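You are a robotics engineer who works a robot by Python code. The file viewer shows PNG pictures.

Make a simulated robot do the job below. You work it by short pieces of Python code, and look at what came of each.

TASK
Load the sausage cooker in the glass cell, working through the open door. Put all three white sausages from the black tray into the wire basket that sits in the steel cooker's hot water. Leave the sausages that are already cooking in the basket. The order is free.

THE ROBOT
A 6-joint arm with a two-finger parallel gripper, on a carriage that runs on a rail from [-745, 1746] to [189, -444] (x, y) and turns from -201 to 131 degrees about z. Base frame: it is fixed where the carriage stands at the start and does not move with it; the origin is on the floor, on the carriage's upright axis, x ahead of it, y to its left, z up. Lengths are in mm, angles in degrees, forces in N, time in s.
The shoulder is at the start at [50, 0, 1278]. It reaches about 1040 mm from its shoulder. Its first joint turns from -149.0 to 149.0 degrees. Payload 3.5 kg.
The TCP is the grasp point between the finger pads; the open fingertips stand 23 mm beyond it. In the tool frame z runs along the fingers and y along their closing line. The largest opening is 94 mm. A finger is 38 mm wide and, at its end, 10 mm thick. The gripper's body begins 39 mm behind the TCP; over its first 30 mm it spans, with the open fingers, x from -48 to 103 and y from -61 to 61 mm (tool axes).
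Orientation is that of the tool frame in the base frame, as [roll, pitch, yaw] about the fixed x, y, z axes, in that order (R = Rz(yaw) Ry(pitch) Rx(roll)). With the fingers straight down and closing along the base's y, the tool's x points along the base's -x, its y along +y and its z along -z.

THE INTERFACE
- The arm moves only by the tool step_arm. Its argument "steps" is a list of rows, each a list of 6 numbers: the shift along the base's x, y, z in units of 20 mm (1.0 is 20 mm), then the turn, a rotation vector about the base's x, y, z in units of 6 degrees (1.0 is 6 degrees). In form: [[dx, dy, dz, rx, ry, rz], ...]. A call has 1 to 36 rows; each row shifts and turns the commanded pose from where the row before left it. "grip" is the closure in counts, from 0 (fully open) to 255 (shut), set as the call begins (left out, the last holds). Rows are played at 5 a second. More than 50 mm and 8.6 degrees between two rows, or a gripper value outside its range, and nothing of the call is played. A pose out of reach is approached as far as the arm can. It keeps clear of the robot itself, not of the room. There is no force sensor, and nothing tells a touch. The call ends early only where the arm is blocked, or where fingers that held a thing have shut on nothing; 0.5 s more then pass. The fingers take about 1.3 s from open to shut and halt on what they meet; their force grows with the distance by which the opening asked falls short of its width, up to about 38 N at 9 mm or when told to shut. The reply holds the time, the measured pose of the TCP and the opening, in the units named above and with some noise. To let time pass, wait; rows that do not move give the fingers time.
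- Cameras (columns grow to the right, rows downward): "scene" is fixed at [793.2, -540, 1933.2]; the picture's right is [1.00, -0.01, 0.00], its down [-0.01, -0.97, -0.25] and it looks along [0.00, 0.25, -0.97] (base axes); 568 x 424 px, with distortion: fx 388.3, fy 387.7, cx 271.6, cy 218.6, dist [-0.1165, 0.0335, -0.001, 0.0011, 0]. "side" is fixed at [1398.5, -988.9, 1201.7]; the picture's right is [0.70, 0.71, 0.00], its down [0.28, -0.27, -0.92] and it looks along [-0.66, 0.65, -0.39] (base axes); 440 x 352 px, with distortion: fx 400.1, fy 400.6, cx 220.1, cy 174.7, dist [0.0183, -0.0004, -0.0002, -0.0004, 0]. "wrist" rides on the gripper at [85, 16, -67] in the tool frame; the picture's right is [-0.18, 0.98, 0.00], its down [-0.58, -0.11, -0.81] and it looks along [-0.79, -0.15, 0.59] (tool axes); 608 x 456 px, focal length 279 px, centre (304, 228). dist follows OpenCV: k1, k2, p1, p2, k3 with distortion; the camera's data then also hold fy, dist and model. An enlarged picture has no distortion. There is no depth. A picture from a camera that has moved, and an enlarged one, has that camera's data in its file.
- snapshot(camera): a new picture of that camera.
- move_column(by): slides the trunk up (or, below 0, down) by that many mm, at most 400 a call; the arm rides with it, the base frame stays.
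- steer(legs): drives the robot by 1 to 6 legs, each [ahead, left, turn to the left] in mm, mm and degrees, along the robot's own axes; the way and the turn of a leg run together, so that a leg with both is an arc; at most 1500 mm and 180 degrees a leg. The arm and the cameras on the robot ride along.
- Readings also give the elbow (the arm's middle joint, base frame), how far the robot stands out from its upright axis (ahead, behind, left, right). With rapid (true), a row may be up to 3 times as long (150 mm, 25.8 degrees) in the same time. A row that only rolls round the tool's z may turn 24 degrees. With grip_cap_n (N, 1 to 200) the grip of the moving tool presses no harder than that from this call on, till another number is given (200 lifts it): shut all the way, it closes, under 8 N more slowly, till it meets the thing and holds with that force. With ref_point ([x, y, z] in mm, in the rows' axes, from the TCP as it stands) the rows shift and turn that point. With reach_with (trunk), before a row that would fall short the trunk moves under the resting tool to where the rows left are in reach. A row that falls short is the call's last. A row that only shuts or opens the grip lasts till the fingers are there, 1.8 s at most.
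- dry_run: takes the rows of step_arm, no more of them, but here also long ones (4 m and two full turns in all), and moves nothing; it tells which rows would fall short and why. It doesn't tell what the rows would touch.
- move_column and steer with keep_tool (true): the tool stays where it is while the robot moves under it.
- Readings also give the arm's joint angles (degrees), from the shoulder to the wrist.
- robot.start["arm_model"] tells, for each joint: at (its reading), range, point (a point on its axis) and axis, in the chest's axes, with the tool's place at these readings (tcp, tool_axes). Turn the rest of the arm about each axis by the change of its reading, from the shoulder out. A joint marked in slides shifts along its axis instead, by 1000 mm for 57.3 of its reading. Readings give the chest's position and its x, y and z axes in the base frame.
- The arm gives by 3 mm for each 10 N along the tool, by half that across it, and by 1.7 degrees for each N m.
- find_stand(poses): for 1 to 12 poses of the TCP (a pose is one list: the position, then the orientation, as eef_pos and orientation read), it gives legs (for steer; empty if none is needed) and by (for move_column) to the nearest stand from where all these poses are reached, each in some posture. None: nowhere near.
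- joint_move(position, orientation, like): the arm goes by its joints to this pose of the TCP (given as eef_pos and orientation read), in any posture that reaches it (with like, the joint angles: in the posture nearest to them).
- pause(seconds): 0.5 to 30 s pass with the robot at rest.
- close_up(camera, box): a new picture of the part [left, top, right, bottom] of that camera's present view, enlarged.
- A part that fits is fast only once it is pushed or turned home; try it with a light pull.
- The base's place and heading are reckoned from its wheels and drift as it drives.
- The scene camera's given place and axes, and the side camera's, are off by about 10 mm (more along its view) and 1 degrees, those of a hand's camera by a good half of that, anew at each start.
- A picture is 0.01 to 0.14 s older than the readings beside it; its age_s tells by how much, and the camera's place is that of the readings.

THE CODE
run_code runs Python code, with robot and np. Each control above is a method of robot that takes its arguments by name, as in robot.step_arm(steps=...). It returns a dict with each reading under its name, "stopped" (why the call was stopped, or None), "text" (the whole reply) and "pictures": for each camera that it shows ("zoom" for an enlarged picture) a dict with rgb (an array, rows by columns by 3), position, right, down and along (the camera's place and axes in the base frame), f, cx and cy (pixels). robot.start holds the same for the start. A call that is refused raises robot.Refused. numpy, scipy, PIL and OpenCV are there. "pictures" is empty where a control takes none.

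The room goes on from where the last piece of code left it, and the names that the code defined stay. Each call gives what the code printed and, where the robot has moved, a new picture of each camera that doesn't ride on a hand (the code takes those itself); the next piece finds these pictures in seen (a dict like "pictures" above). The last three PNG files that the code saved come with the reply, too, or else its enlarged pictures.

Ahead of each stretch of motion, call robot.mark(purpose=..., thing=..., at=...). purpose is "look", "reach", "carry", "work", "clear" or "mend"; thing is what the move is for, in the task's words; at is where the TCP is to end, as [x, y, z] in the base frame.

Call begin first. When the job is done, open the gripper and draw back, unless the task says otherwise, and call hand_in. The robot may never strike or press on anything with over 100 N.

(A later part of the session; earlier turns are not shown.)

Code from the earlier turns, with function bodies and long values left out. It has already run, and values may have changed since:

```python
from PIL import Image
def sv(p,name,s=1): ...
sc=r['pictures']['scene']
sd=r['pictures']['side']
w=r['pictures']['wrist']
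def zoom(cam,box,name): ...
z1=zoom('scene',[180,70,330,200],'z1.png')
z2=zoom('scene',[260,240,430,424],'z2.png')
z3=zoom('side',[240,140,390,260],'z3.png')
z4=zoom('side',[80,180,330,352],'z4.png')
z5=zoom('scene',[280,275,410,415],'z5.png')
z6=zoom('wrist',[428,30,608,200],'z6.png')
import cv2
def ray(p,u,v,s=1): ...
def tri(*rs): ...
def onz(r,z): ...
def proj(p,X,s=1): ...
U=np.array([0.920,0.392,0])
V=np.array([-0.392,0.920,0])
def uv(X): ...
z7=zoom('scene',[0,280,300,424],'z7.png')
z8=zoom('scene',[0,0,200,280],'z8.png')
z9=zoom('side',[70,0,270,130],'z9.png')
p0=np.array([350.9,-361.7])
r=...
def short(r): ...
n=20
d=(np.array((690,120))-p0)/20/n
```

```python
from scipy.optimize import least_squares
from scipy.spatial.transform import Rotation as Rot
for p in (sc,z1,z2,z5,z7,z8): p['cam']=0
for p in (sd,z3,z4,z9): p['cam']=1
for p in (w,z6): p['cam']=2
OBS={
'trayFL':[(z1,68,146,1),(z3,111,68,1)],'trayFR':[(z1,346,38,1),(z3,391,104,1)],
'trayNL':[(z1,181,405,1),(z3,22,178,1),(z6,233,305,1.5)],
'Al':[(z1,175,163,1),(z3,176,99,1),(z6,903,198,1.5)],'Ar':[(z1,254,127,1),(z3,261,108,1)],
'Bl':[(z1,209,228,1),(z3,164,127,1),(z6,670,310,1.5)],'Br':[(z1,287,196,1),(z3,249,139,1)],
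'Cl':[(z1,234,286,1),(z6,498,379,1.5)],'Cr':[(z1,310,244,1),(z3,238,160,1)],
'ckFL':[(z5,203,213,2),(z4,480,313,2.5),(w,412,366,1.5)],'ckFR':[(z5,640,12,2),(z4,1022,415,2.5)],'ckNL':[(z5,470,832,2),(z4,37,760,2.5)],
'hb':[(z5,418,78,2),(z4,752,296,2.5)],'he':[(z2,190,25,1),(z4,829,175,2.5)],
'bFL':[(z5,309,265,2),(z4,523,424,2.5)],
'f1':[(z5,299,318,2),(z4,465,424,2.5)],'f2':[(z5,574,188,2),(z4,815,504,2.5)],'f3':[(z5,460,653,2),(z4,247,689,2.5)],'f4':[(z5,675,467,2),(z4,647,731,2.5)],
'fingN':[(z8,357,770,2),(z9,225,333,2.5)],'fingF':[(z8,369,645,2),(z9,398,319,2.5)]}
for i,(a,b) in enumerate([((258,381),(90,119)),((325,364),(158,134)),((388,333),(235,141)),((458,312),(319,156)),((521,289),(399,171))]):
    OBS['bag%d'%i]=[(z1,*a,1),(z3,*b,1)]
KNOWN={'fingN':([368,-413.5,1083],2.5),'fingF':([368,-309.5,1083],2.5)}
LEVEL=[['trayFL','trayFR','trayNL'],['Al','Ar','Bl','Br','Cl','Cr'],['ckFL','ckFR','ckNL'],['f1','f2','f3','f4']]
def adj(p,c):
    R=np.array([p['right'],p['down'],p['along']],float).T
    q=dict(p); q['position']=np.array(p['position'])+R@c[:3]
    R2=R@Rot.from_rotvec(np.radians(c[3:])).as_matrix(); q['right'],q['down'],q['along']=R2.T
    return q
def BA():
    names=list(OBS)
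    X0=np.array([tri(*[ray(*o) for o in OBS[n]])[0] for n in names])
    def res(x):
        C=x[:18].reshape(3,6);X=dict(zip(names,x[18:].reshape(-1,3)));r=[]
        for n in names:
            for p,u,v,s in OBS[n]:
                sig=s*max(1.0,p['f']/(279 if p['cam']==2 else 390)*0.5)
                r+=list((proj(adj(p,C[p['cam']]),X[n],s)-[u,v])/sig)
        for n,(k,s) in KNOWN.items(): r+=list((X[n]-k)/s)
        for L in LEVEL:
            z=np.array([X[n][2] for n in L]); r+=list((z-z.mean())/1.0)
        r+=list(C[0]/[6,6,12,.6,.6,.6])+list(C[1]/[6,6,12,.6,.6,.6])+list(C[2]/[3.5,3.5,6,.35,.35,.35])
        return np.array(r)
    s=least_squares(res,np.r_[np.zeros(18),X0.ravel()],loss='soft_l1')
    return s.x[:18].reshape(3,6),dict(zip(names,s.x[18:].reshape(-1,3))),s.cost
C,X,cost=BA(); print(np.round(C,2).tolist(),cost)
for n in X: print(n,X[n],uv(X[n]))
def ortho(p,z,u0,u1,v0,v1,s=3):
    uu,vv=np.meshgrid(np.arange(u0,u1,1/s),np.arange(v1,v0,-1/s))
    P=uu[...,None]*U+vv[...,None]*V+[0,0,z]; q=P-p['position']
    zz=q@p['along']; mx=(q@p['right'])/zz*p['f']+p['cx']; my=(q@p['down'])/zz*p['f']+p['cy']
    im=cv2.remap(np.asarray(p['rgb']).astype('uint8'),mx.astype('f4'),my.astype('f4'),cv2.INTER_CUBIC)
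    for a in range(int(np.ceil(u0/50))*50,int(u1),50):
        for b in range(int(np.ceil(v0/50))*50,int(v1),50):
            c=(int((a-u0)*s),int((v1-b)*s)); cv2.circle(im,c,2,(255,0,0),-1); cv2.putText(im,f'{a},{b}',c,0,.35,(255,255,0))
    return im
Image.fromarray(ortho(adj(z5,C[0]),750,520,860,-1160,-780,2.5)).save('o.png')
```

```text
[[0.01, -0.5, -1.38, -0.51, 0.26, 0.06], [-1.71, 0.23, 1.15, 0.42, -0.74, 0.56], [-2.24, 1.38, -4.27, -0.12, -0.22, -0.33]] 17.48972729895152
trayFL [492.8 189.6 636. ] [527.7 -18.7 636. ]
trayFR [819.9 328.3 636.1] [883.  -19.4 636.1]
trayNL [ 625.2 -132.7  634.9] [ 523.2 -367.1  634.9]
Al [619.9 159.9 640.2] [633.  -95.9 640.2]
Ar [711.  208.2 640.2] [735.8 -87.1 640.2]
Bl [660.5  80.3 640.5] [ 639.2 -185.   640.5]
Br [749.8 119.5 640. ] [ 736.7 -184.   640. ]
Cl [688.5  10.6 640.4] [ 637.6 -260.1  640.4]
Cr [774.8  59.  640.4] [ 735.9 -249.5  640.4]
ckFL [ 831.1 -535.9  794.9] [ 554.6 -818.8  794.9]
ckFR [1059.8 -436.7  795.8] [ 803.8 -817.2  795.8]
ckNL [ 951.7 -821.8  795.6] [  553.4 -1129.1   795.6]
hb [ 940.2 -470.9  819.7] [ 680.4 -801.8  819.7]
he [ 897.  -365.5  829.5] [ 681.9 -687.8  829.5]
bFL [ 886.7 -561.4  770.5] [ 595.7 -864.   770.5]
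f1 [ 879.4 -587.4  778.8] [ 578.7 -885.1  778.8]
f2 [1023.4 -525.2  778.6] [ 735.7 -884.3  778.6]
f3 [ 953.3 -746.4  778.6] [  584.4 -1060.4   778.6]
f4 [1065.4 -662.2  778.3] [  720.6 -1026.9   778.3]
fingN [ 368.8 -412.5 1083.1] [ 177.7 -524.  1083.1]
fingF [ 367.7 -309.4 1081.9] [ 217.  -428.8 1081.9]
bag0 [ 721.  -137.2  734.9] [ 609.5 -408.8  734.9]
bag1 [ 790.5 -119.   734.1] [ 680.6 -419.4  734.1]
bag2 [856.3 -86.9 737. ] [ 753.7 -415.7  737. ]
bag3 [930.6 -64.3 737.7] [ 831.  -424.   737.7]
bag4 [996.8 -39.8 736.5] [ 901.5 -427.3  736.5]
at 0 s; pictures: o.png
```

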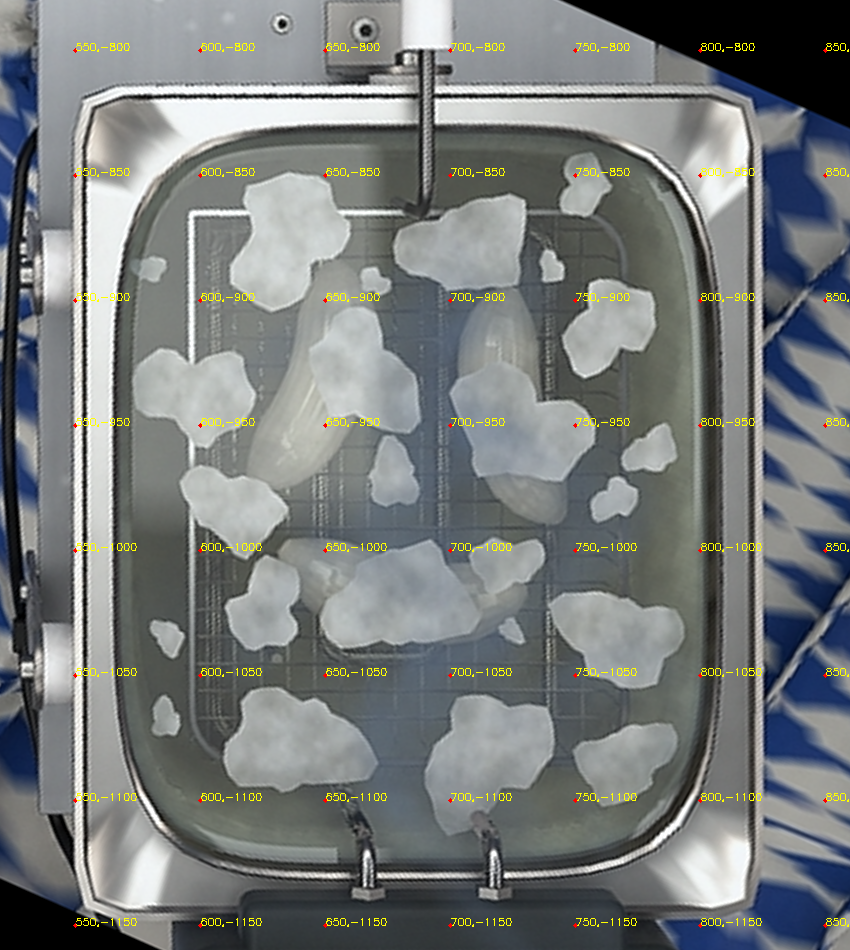

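```python
def avgzoom(cam,box,n=6):
    ps=[robot.close_up(camera=cam,box=box)['pictures']['zoom'] for i in range(n)]
    p=dict(ps[0]); p['rgb']=np.mean([np.asarray(q['rgb'],float) for q in ps],0); p['cam']={'scene':0,'side':1,'wrist':2}[cam]; return p
def enh(p,lo=50,hi=180):
    q=dict(p); q['rgb']=np.clip((np.asarray(p['rgb'],float)-lo)/(hi-lo)*255,0,255); return q
b1=avgzoom('scene',[295,288,400,402]); b2=avgzoom('side',[120,225,305,352])
sv(enh(b1),'b1.png',2); sv(enh(b2),'b2.png',2.5)
ims=[np.hstack([ortho(enh(adj(p,C[p['cam']])),z,570,790,-1110,-840,1.8) for z in (770,745,725)]) for p in (b1,b2)]
Image.fromarray(np.vstack(ims)).save('o.png')
```

```text
at 0 s; pictures: b1.png, b2.png, o.png
```

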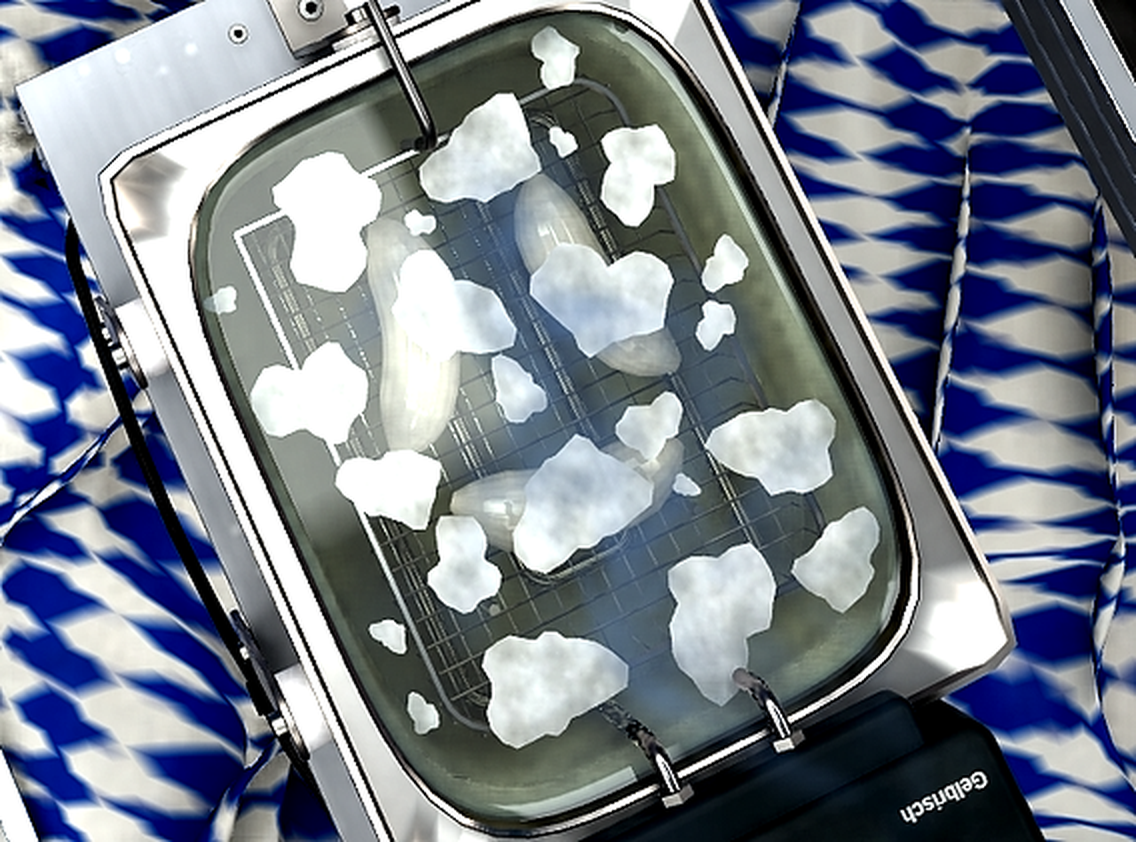

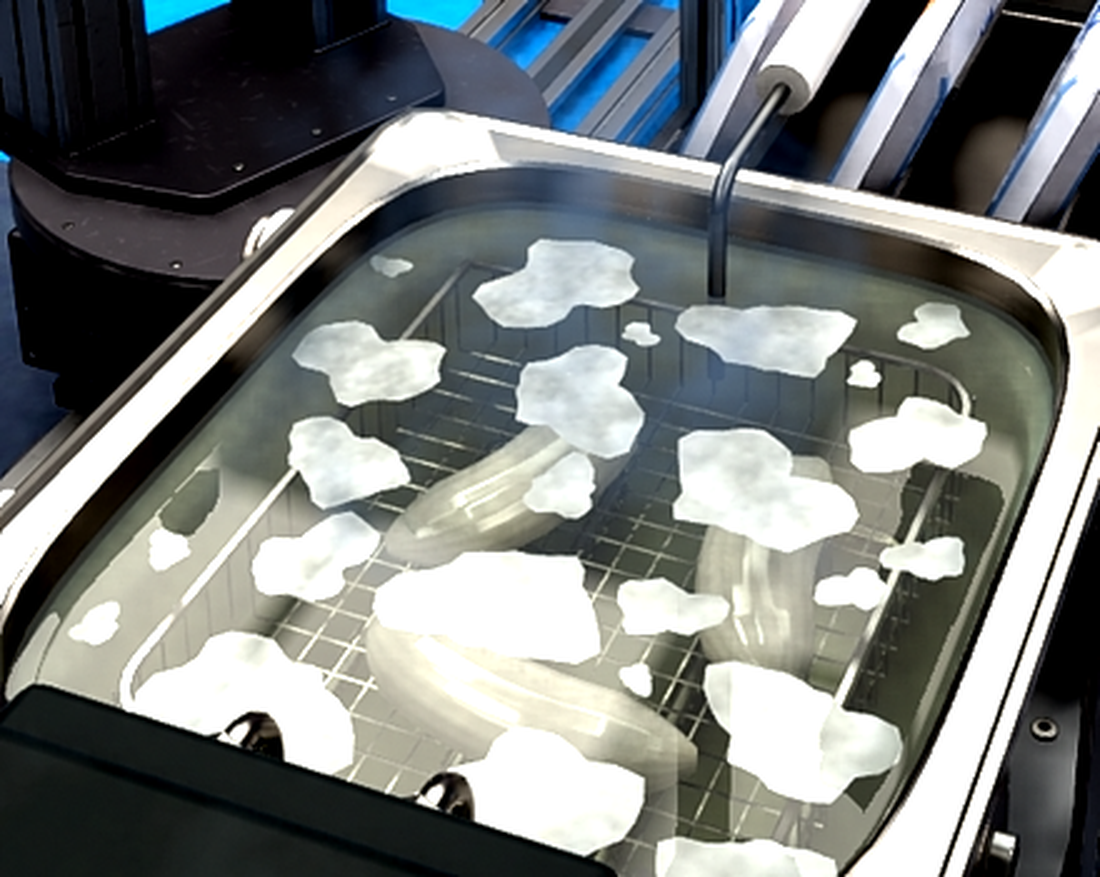

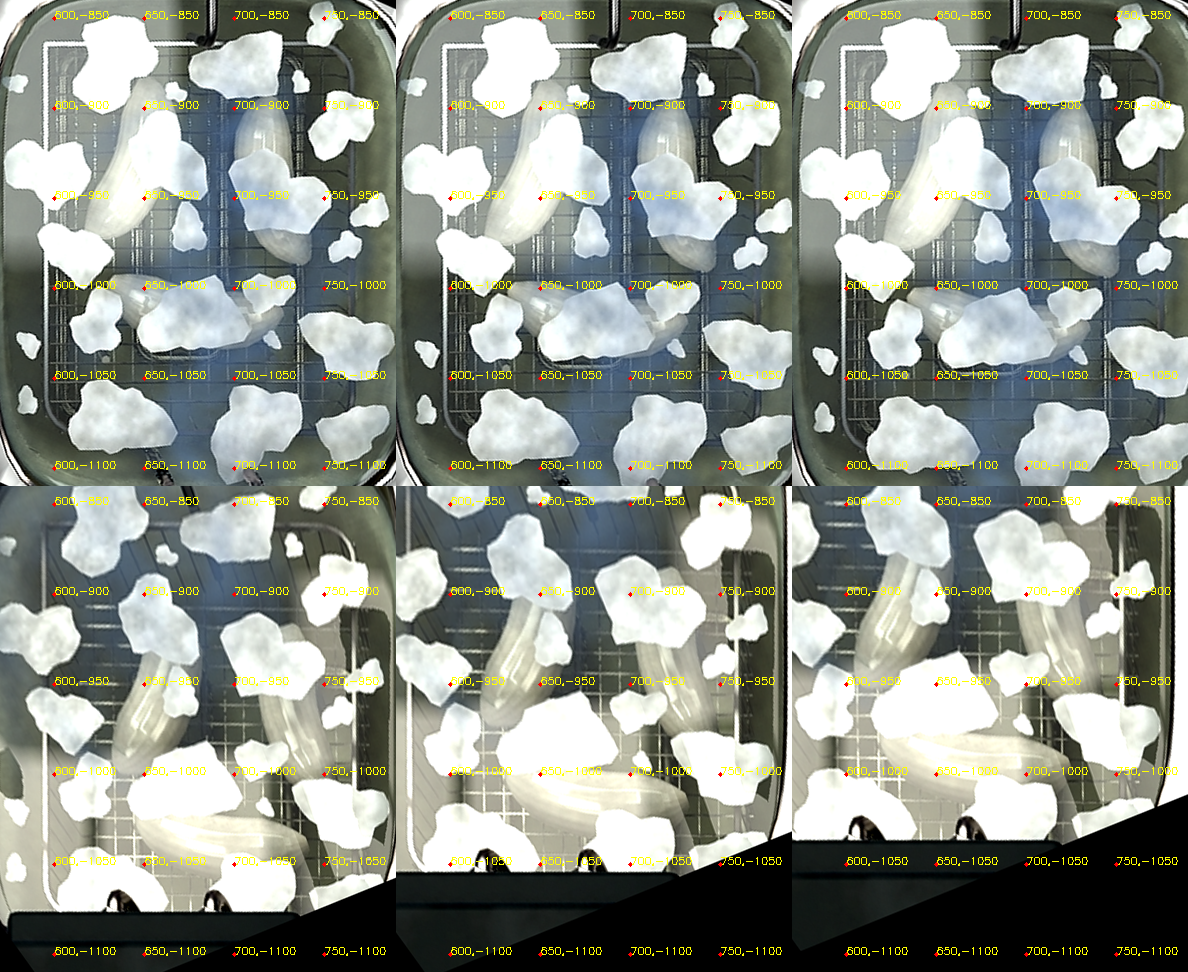

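```python
from scipy import ndimage as ndi
def saus(p,z,near=None,th=120,box=(590,790,-300,-50),save=None):
    s=3; im=ortho(p,z,*box,s)
    m=(im.min(2)>th); m=ndi.binary_opening(m,iterations=2); lab,n=ndi.label(m); out=[]
    for i in range(1,n+1):
        yy,xx=np.nonzero(lab==i)
        if len(xx)<4000: continue
        P=np.outer(box[0]+xx/s,U[:2])+np.outer(box[3]-yy/s,V[:2]); c=P.mean(0)
        e=np.linalg.svd(P-c,full_matrices=False)[2][0]; e*=np.sign(e[0]); nn=np.array([-e[1],e[0]])
        a=(P-c)@e;b=(P-c)@nn; k=abs(a)<17; k0=abs(a)<2
        g=c+nn*(b[k].max()+b[k].min())/2
        out.append((g,np.degrees(np.arctan2(e[1],e[0]))))
        print('grasp',g,'centroid',c,'ang %.1f len %.1f dia %.1f padspan %.1f bbox %.1f'%(out[-1][1],np.ptp(a),np.ptp(b[k0]),np.ptp(b[k]),np.ptp(b)))
    if save: Image.fromarray(im).save(save)
    return out
t1=avgzoom('scene',[200,95,285,170],2)
S=saus(adj(t1,C[0]),640,save='o.png')
```

```text
grasp [667.  180.3] centroid [666.3 181.8] ang 26.7 len 102.7 dia 31.5 padspan 33.3 bbox 34.5
grasp [707.4  94.6] centroid [706.7  96.2] ang 23.8 len 98.4 dia 30.7 padspan 32.8 bbox 33.7
grasp [735.2  28.1] centroid [734.5  29.3] ang 29.7 len 100.2 dia 31.4 padspan 32.6 bbox 34.1
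at 0 s; pictures: o.png
```

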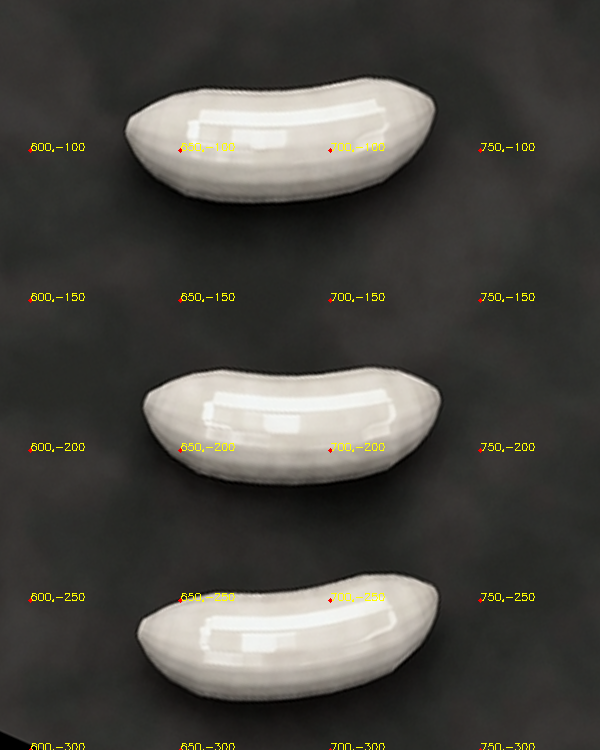

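```python
last=robot.start
def show(r):
    global last; last=r
    print({k:r.get(k) for k in ('stopped','time_s','eef_pos','orientation','width','joint angles','chest position','robot x, y, heading')})
    return r
def rows(d,dyaw,n):
    t=np.linspace(0,1,n+1); s=0.5*t+0.5*(3*t**2-2*t**3); ds=np.diff(s)
    return [[float(d[0]*k/20),float(d[1]*k/20),0,0,0,float(dyaw*k/6)] for k in ds]
def yawof(r): return (r['orientation'][2]+180+180)%360-180
def plan(xy,yaw,cur=None):
    c=np.array(last['eef_pos'][:2]) if cur is None else cur
    d=np.array(xy[:2])-c; dy=yaw-yawof(last)
    n0=int(max(2,np.ceil(np.linalg.norm(d)/34),np.ceil(abs(dy)/6)))
    for n in range(n0,min(37,n0+5)):
        st=rows(d,dy,n); t=robot.dry_run(steps=st)['text']
        if 'every row' in t: return st
    print('dry run:',t); return rows(d,dy,n0)
st=plan((667,180),26.7); print(len(st))
robot.mark(purpose='reach',thing='first white sausage on the black tray',at=[667,180,651])
show(robot.step_arm(steps=st,grip=80)); print(last['text'])
```

```text
dry run: would fall short: row 16 (row 16: the arm can't take that pose from this posture; short by 23.0 mm and 1.0 degrees; another posture of the arm reaches the last pose; with reach_with the robot looks for a place from which the rows are in reach)
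19
{'stopped': None, 'time_s': 2.1, 'eef_pos': [471.7, -152.3, 1106.3], 'orientation': [180.0, 0.1, -169.8], 'width': 64.4, 'joint angles': [19.8, 0.0, 1.4, 1.4, 0.0, -89.9, -30.0], 'chest position': [-0.2, -1.1, 1276.9], 'robot x, y, heading': [2.4, 1.9, -0.1]}
time_s: 2.1
eef_pos: [471.7, -152.3, 1106.3]
orientation: [180.0, 0.1, -169.8]
width: 64.4
joint angles: [19.8, 0.0, 1.4, 1.4, 0.0, -89.9, -30.0]
elbow: [379.0, -119.7, 1278.3]
out of reach, approached as far as the arm can: row 8 (row 8: the arm can't take that pose from this posture; short by 10.0 mm and 0.0 degrees)
joints allow a turn about the tool's z of: [200.0, -140.0]
trunk travel left (down, up): [-803.0, 167.0]
robot x, y, heading: [2.4, 1.9, -0.1]
stands out: [522.0, 939.0, 1986.0, 684.0]
chest position: [-0.2, -1.1, 1276.9]
chest axes: [[1.0, 0.0, 0.0001], [0.0, 1.0, 0.0002], [-0.0001, -0.0002, 1.0]]
at 2 s; pictures: scene, side
```

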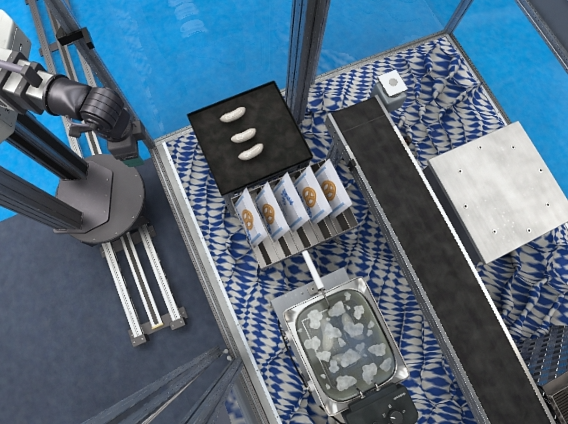

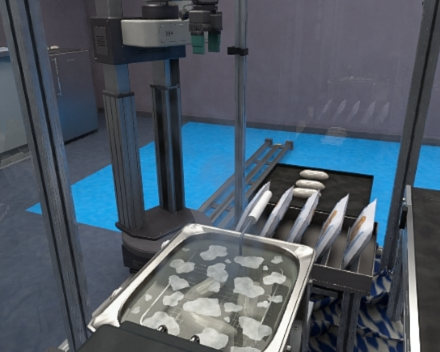

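```python
w2=robot.snapshot(camera='wrist')['pictures']['wrist']; w2['cam']=2; sv(w2,'wrist.png',1.5)
d=np.array((667,180))-last['eef_pos'][:2]; dy=26.7-yawof(last)
import re
for dz in (-2.5,-2,-1.5,-1,-.5,0,.5,1,1.5,2):
    o=[]
    for n in (10,11,12,13,14,16,20,26):
        st=rows(d,dy,n); st[0][2]=dz/20; t=robot.dry_run(steps=st)['text']
        o.append('ok' if 'every row' in t else t.split('(')[0][22:].strip())
    print(dz,o)
```

```text
-2.5 ['ok', 'ok', 'ok', 'ok', 'ok', 'ok', '16', 'ok']
-2 ['ok', 'ok', 'ok', 'ok', 'ok', '16', '16', '16']
-1.5 ['ok', 'ok', 'ok', 'ok', '14', '14', '14', '14']
-1 ['ok', 'ok', 'ok', 'ok', '14', '14', '14', '14']
-0.5 ['ok', 'ok', 'ok', '13', '13', '13', '13', '13']
0 ['ok', 'ok', '12', '12', '12', '12', '12', '12']
0.5 ['2', '2', '2', '8', '8', '8, 16', '8, 16', '8, 16']
1 ['2', '2', '2', '2', '2', '2, 16', '2, 14', '2, 16']
1.5 ['1', '1', '1', '1', '1, 14', '1, 14', '1, 14', '1, 14']
2 ['1', '1', '1', '1', '1, 14', '1, 14', '1, 14', '1, 14']
at 2 s; pictures: scene, side, wrist.png
```

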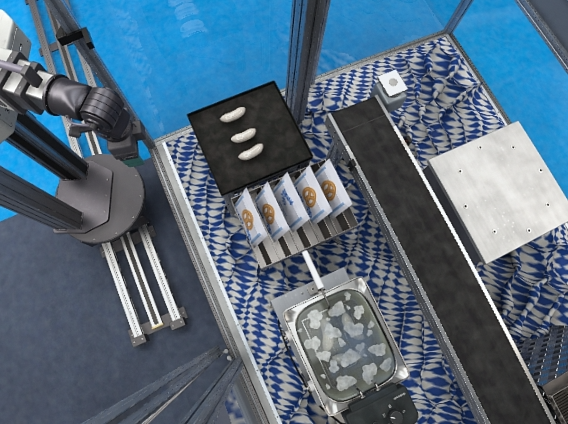

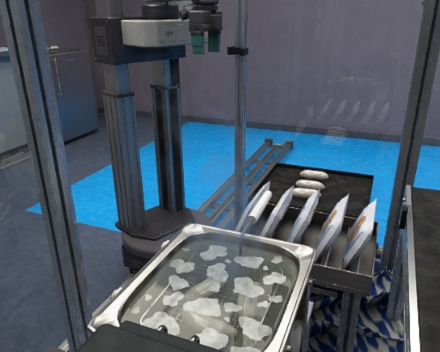

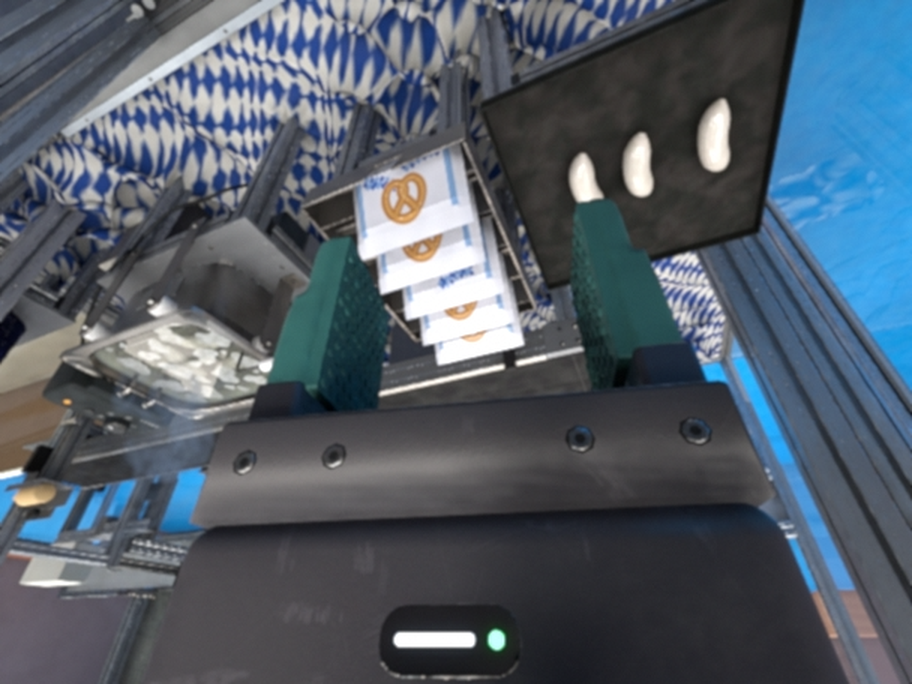

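```python
def plan(xy,yaw,cur=None):
    c=np.array(last['eef_pos'][:2]) if cur is None else cur
    d=np.array(xy[:2])-c; dy=yaw-yawof(last)
    n0=int(max(2,np.ceil(np.linalg.norm(d)/38),np.ceil(abs(dy)/6.5)))
    best=None
    for n in range(n0,min(37,n0+3)):
        ok=[]
        for dz in np.arange(-7,4.1,.5):
            st=rows(d,dy,n); st[0][2]=float(dz/20)
            if 'every row' in robot.dry_run(steps=st)['text']: ok.append(float(dz))
        print('n',n,'ok dz',ok)
        if best is None or len(ok)>len(best[1]): best=(n,ok)
        if len(ok)>=4: break
    n,ok=best
    if not ok: return None
    st=rows(d,dy,n); st[0][2]=ok[len(ok)//2]/20
    return st
st=plan((667,180),26.7)
show(robot.step_arm(steps=st)); print(last['text'])
w3=robot.snapshot(camera='wrist')['pictures']['wrist']; w3['cam']=2; sv(w3,'wrist.png',1.5)
```

```text
n 11 ok dz [-3.0, -2.5, -2.0, -1.5, -1.0, -0.5, 0.0]
{'stopped': None, 'time_s': 4.9, 'eef_pos': [666.5, 180.7, 1106.6], 'orientation': [-179.7, -0.1, -153.3], 'width': 64.4, 'joint angles': [-16.4, 0.0, 7.0, 7.0, -0.2, -90.0, -10.3], 'chest position': [-0.1, -1.1, 1276.9], 'robot x, y, heading': [2.4, 1.9, -0.1]}
time_s: 4.9
eef_pos: [666.5, 180.7, 1106.6]
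orientation: [-179.7, -0.1, -153.3]
width: 64.4
joint angles: [-16.4, 0.0, 7.0, 7.0, -0.2, -90.0, -10.3]
elbow: [570.6, 151.3, 1277.2]
joints allow a turn about the tool's z of: [0.0, 0.0]
trunk travel left (down, up): [-803.0, 167.0]
robot x, y, heading: [2.4, 1.9, -0.1]
stands out: [717.0, 939.0, 1986.0, 684.0]
chest position: [-0.1, -1.1, 1276.9]
chest axes: [[1.0, 0.0, 0.0], [0.0, 1.0, 0.0001], [0.0, -0.0001, 1.0]]
at 5 s; pictures: scene, side, wrist.png
```

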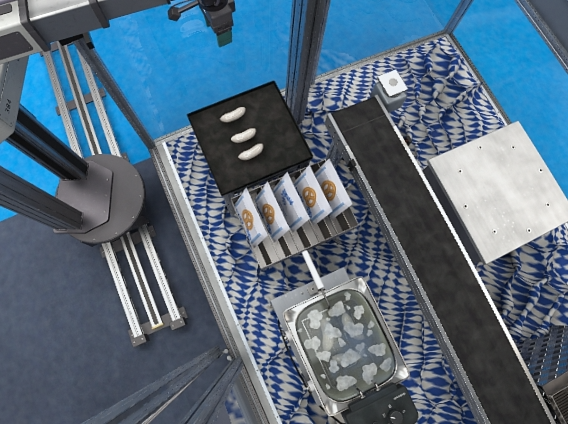

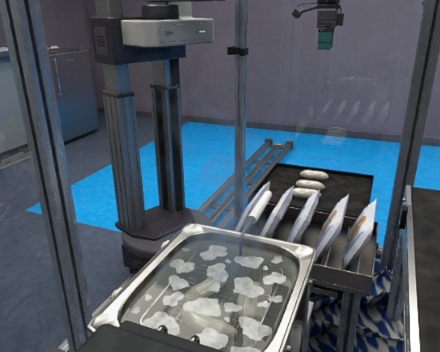

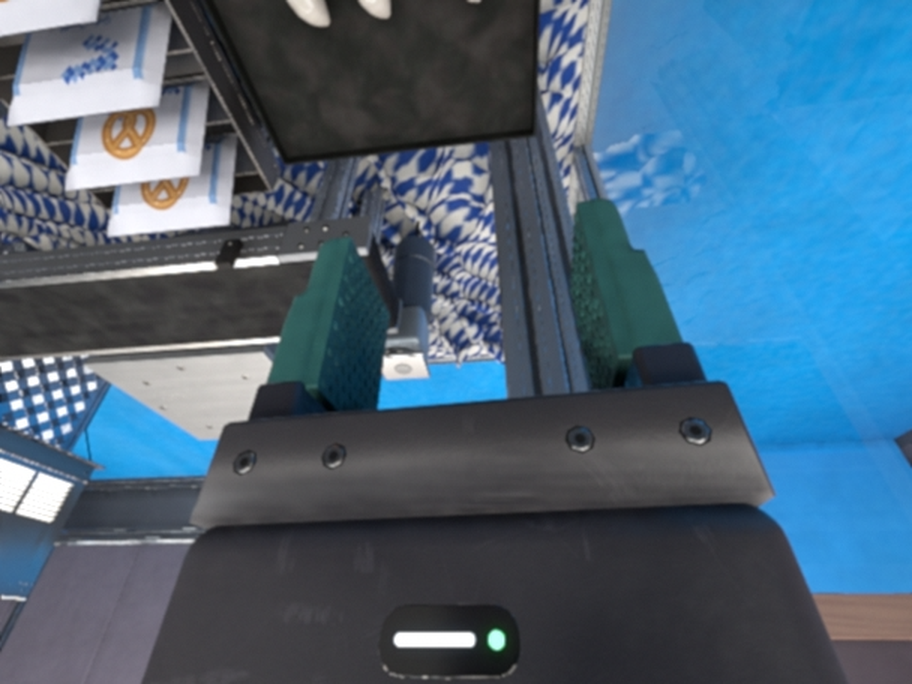

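```python
e=np.array([616.5,180.7]);e/=np.linalg.norm(e)
cl=[]
for px in [(265,125),(280,152),(355,100),(380,160)]:
    P=onz(ray(adj(z8,C[0]),*px,2),1040); cl.append(e[0]*P[1]-e[1]*(P[0]-50)); print(P,cl[-1])
if min(cl)>120:
    show(robot.move_column(by=-375))
    w4=robot.snapshot(camera='wrist')['pictures']['wrist']; w4['cam']=2; sv(w4,'wrist.png',2)
    for z in (630,640,650):
        print(z); saus(adj(w4,C[2]),z)
```

```text
[ 191.5  226.6 1040. ] 177.6536891238954
[ 209.8  195.8 1040. ] 142.91554183628236
[ 275.7  254.4 1040. ] 180.6612771386398
[ 307.   185.7 1040. ] 105.88315617410852
at 5 s; pictures: none, as the robot has not moved
```

```python
a1=zoom('scene',[0,0,260,120],'a1.png'); sv(a1,'a1.png',2)
a2=zoom('side',[140,0,360,90],'a2.png'); sv(a2,'a2.png',2.5)
q=adj(a1,C[0]); im=np.array(Image.open('a1.png'))
n=np.array([-e[1],e[0]])
for off,col in ((0,(255,0,0)),(-50,(0,255,0)),(-100,(255,255,0))):
    for r_ in range(100,650,25):
        P=np.r_[np.array([50,0])+e*r_+n*off,1277]; cv2.circle(im,tuple(int(k) for k in proj(q,P,2)),2,col,-1)
Image.fromarray(im).save('a1.png')
q=adj(z8,C[0]); im=np.array(Image.open('z8.png')); e0=np.array([.6396,-.7687]); n0=np.array([.7687,.6396])
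for off,col in ((0,(255,0,0)),(-50,(0,255,0)),(50,(0,255,0)),(100,(255,255,0))):
    for r_ in range(100,500,25):
        P=np.r_[np.array([50,0])+e0*r_+n0*off,1277]; cv2.circle(im,tuple(int(k) for k in proj(q,P,2)),2,col,-1)
Image.fromarray(im).save('a3.png')
```

```text
a1.png (421, 568, 3) {'position': array([ 793.2, -540. , 1933.2]), 'right': array([ 1., -0.,  0.]), 'down': array([-0. , -1. , -0.2]), 'along': array([ 0. ,  0.2, -1. ]), 'f': 775.7, 'cx': 591.4, 'cy': 479.4, 'age_s': 0.107}
a2.png (351, 440, 3) {'position': array([1398.5, -988.9, 1201.7]), 'right': array([0.7, 0.7, 0. ]), 'down': array([ 0.3, -0.3, -0.9]), 'along': array([-0.7,  0.6, -0.4]), 'f': 802.4, 'cx': 160.1, 'cy': 355.6, 'age_s': 0.078}
at 5 s; pictures: a2.png, a1.png, a3.png
```

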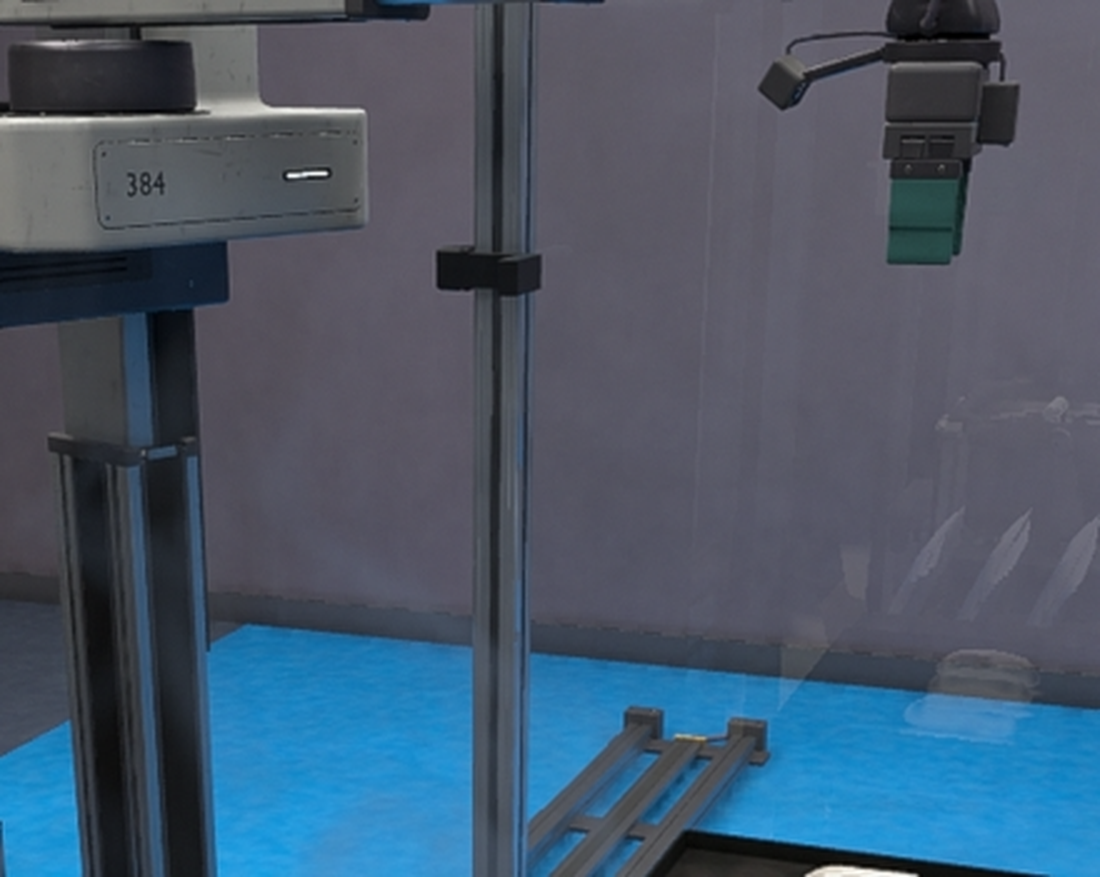

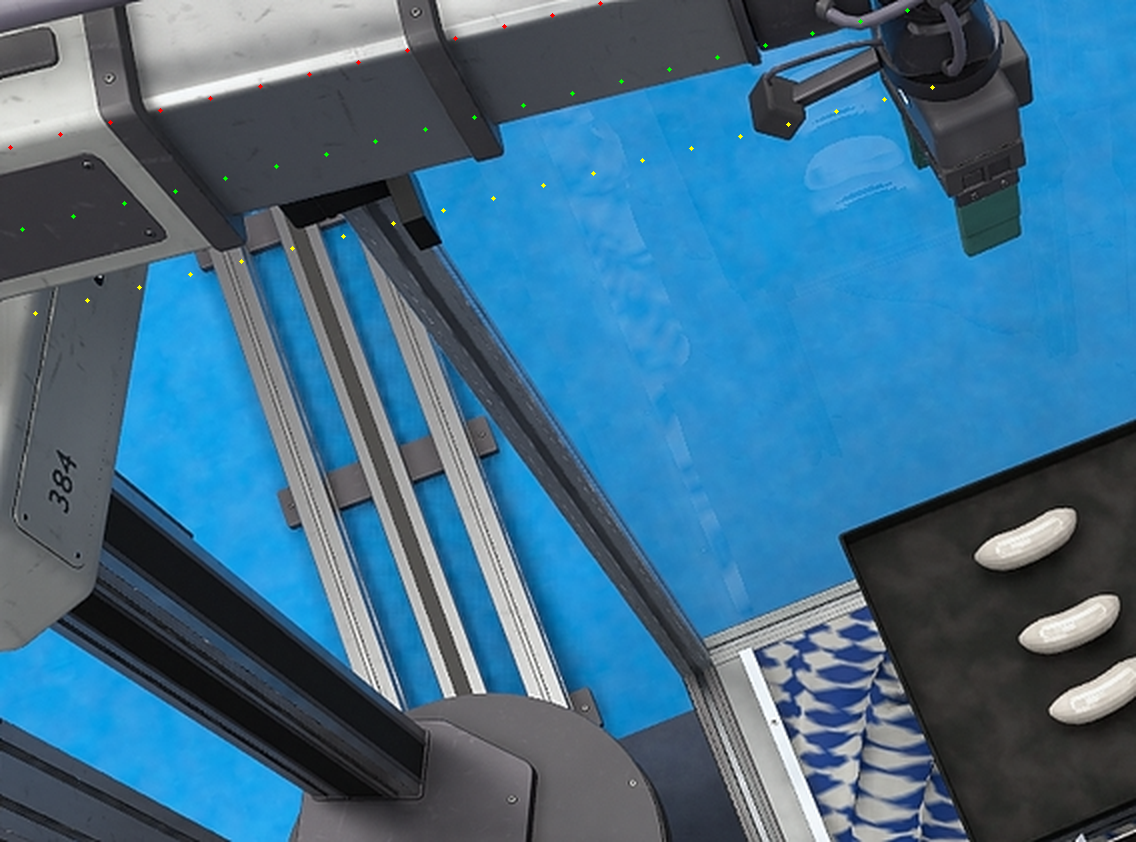

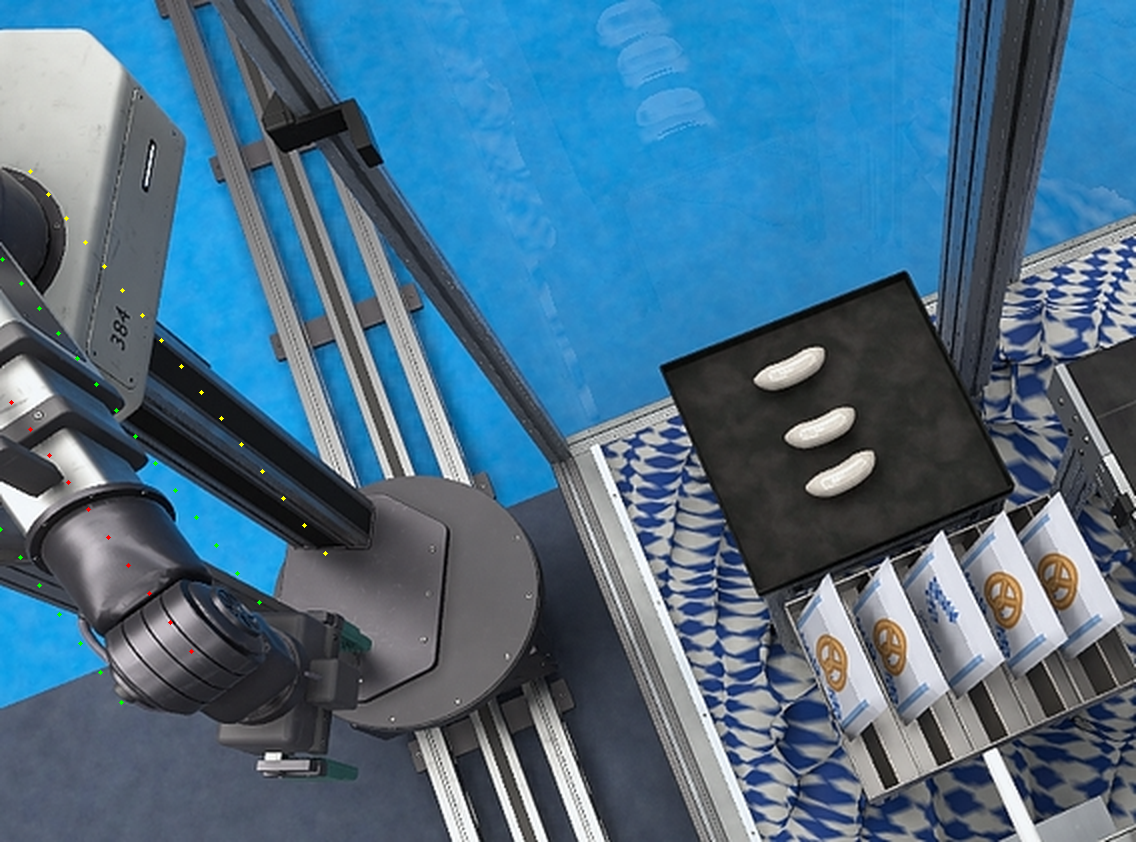

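```python
show(robot.move_column(by=-375))
w4=robot.snapshot(camera='wrist')['pictures']['wrist']; w4['cam']=2; sv(w4,'wrist.png',2)
for z in (630,640,650):
    print(z); saus(adj(w4,C[2]),z)
```

```text
{'stopped': None, 'time_s': 9.5, 'eef_pos': [666.1, 180.4, 731.2], 'orientation': [-179.7, -0.1, -153.3], 'width': 64.4, 'joint angles': [-16.3, 0.0, 6.9, 6.9, -0.2, -89.9, -10.4], 'chest position': [1.1, -0.5, 902.7], 'robot x, y, heading': [2.4, 1.9, -0.1]}
630
grasp [682.4 181.2] centroid [681.5 183.1] ang 25.9 len 111.4 dia 34.9 padspan 36.8 bbox 39.0
grasp [729.6  85.4] centroid [728.8  87.5] ang 21.5 len 108.3 dia 37.7 padspan 40.4 bbox 45.0
grasp [762.2  18.4] centroid [761.9  19. ] ang 25.6 len 108.8 dia 30.3 padspan 37.1 bbox 45.3
640
grasp [676.4 179.7] centroid [675.6 181.4] ang 25.9 len 105.0 dia 32.9 padspan 34.8 bbox 36.8
grasp [720.9  89.7] centroid [720.2  91.5] ang 21.4 len 102.0 dia 35.4 padspan 38.5 bbox 42.4
grasp [753.8  20.8] centroid [752.7  23. ] ang 26.4 len 102.3 dia 40.6 padspan 46.2 bbox 52.7
650
grasp [670.4 178.2] centroid [669.6 179.7] ang 25.9 len 98.4 dia 30.9 padspan 32.8 bbox 34.5
grasp [712.   93.8] centroid [711.3  95.5] ang 21.4 len 95.6 dia 33.1 padspan 36.7 bbox 39.8
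grasp [743.6  29.4] centroid [742.8  30.9] ang 27.4 len 95.9 dia 38.5 padspan 43.8 bbox 49.1
at 10 s; pictures: scene, side, wrist.png
```

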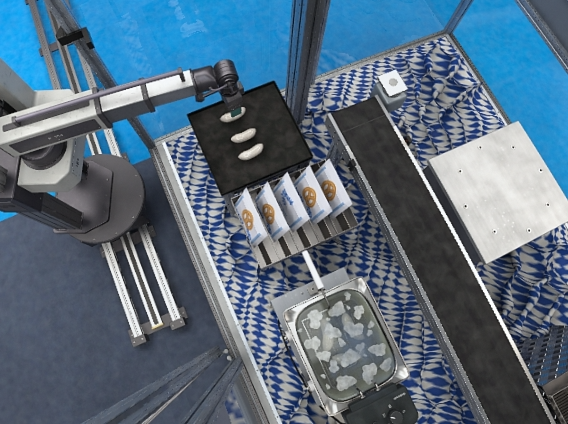

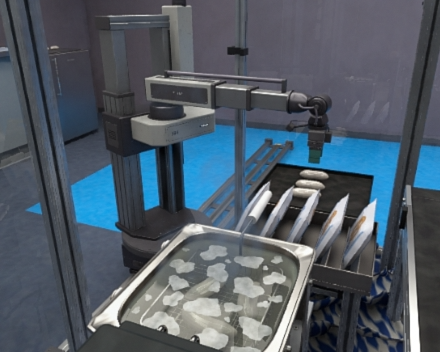

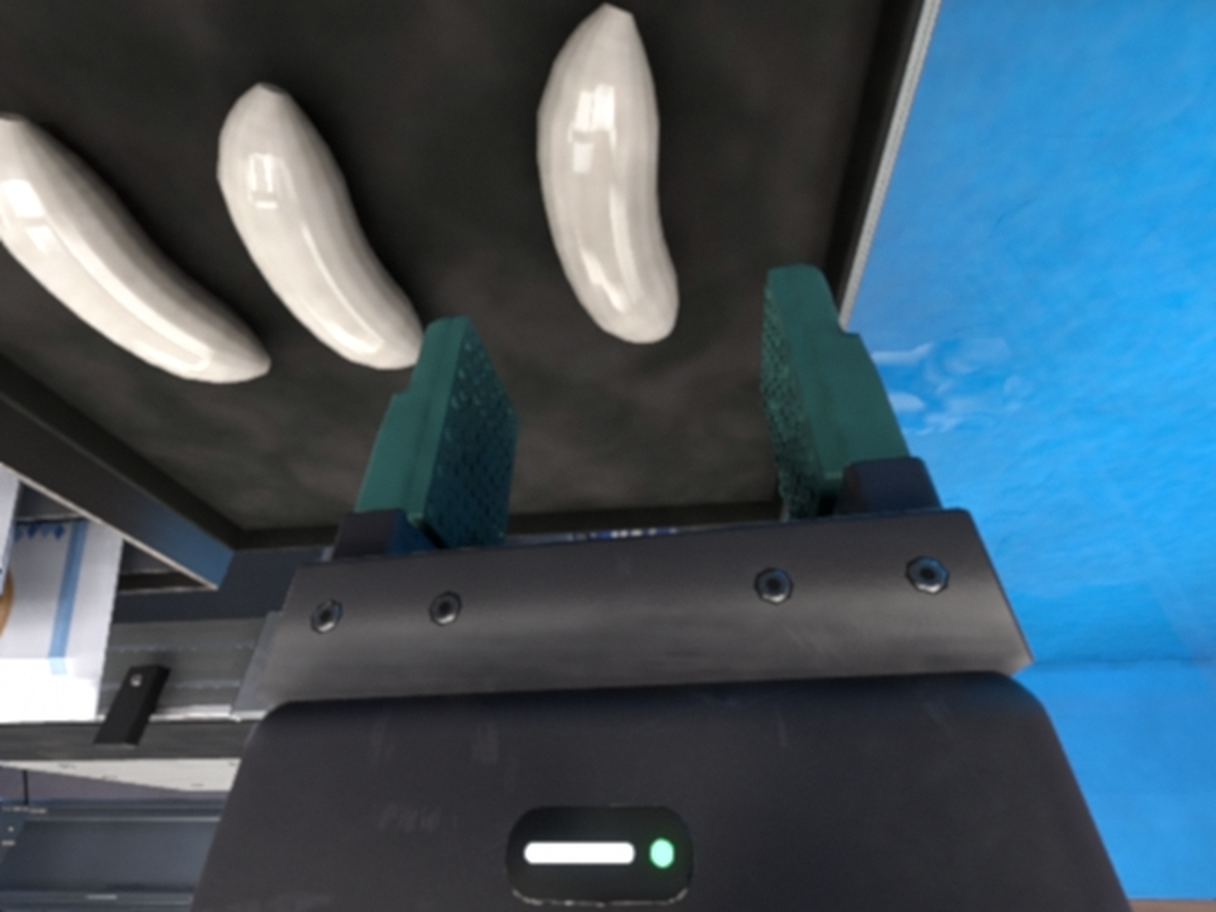

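```python
c1=avgzoom('scene',[200,85,280,165],1); sv(c1,'c1.png',2)
c2=avgzoom('side',[275,135,355,205],1); sv(c2,'c2.png',2.5)
def Rt(r): return Rot.from_euler('xyz',r['orientation'],degrees=True).as_matrix()
def tp(r,v): return np.array(r['eef_pos'])+Rt(r)@np.array(v,float)
r4=last
for v in ([19,-32.2,23],[-19,-32.2,23],[19,32.2,23],[-19,32.2,23],[19,-42.2,23],[-19,-42.2,23]):
    P=tp(r4,v); print(v,P,proj(w4,P,2),proj(adj(w4,C[2]),P,2),proj(adj(c1,C[0]),P,2),proj(adj(c2,C[1]),P,2.5))
```

```text
[19, -32.2, 23] [663.6 143.  708.4] [430.2 311.9] [450.5 308.6] [473.8 318.1] [470.3 317.9]
[-19, -32.2, 23] [697.6 160.  708.3] [495.2 428.4] [509.3 422.3] [573.7 271.9] [609.4 332.2]
[19, 32.2, 23] [634.7 200.5 708.1] [756.7 260.6] [766.  260.7] [391.6 168.3] [500.4 245. ]
[-19, 32.2, 23] [668.6 217.6 708. ] [752.2 397.1] [759.5 393. ] [490.8 123. ] [634.3 258.1]
[19, -42.2, 23] [668.1 134.  708.5] [384.4 319.1] [406.2 315.4] [486.7 341.6] [465.4 329.8]
[-19, -42.2, 23] [702.1 151.1 708.4] [458.3 433. ] [473.4 426.6] [586.7 295.3] [605.3 344.2]
at 10 s; pictures: c1.png, c2.png
```

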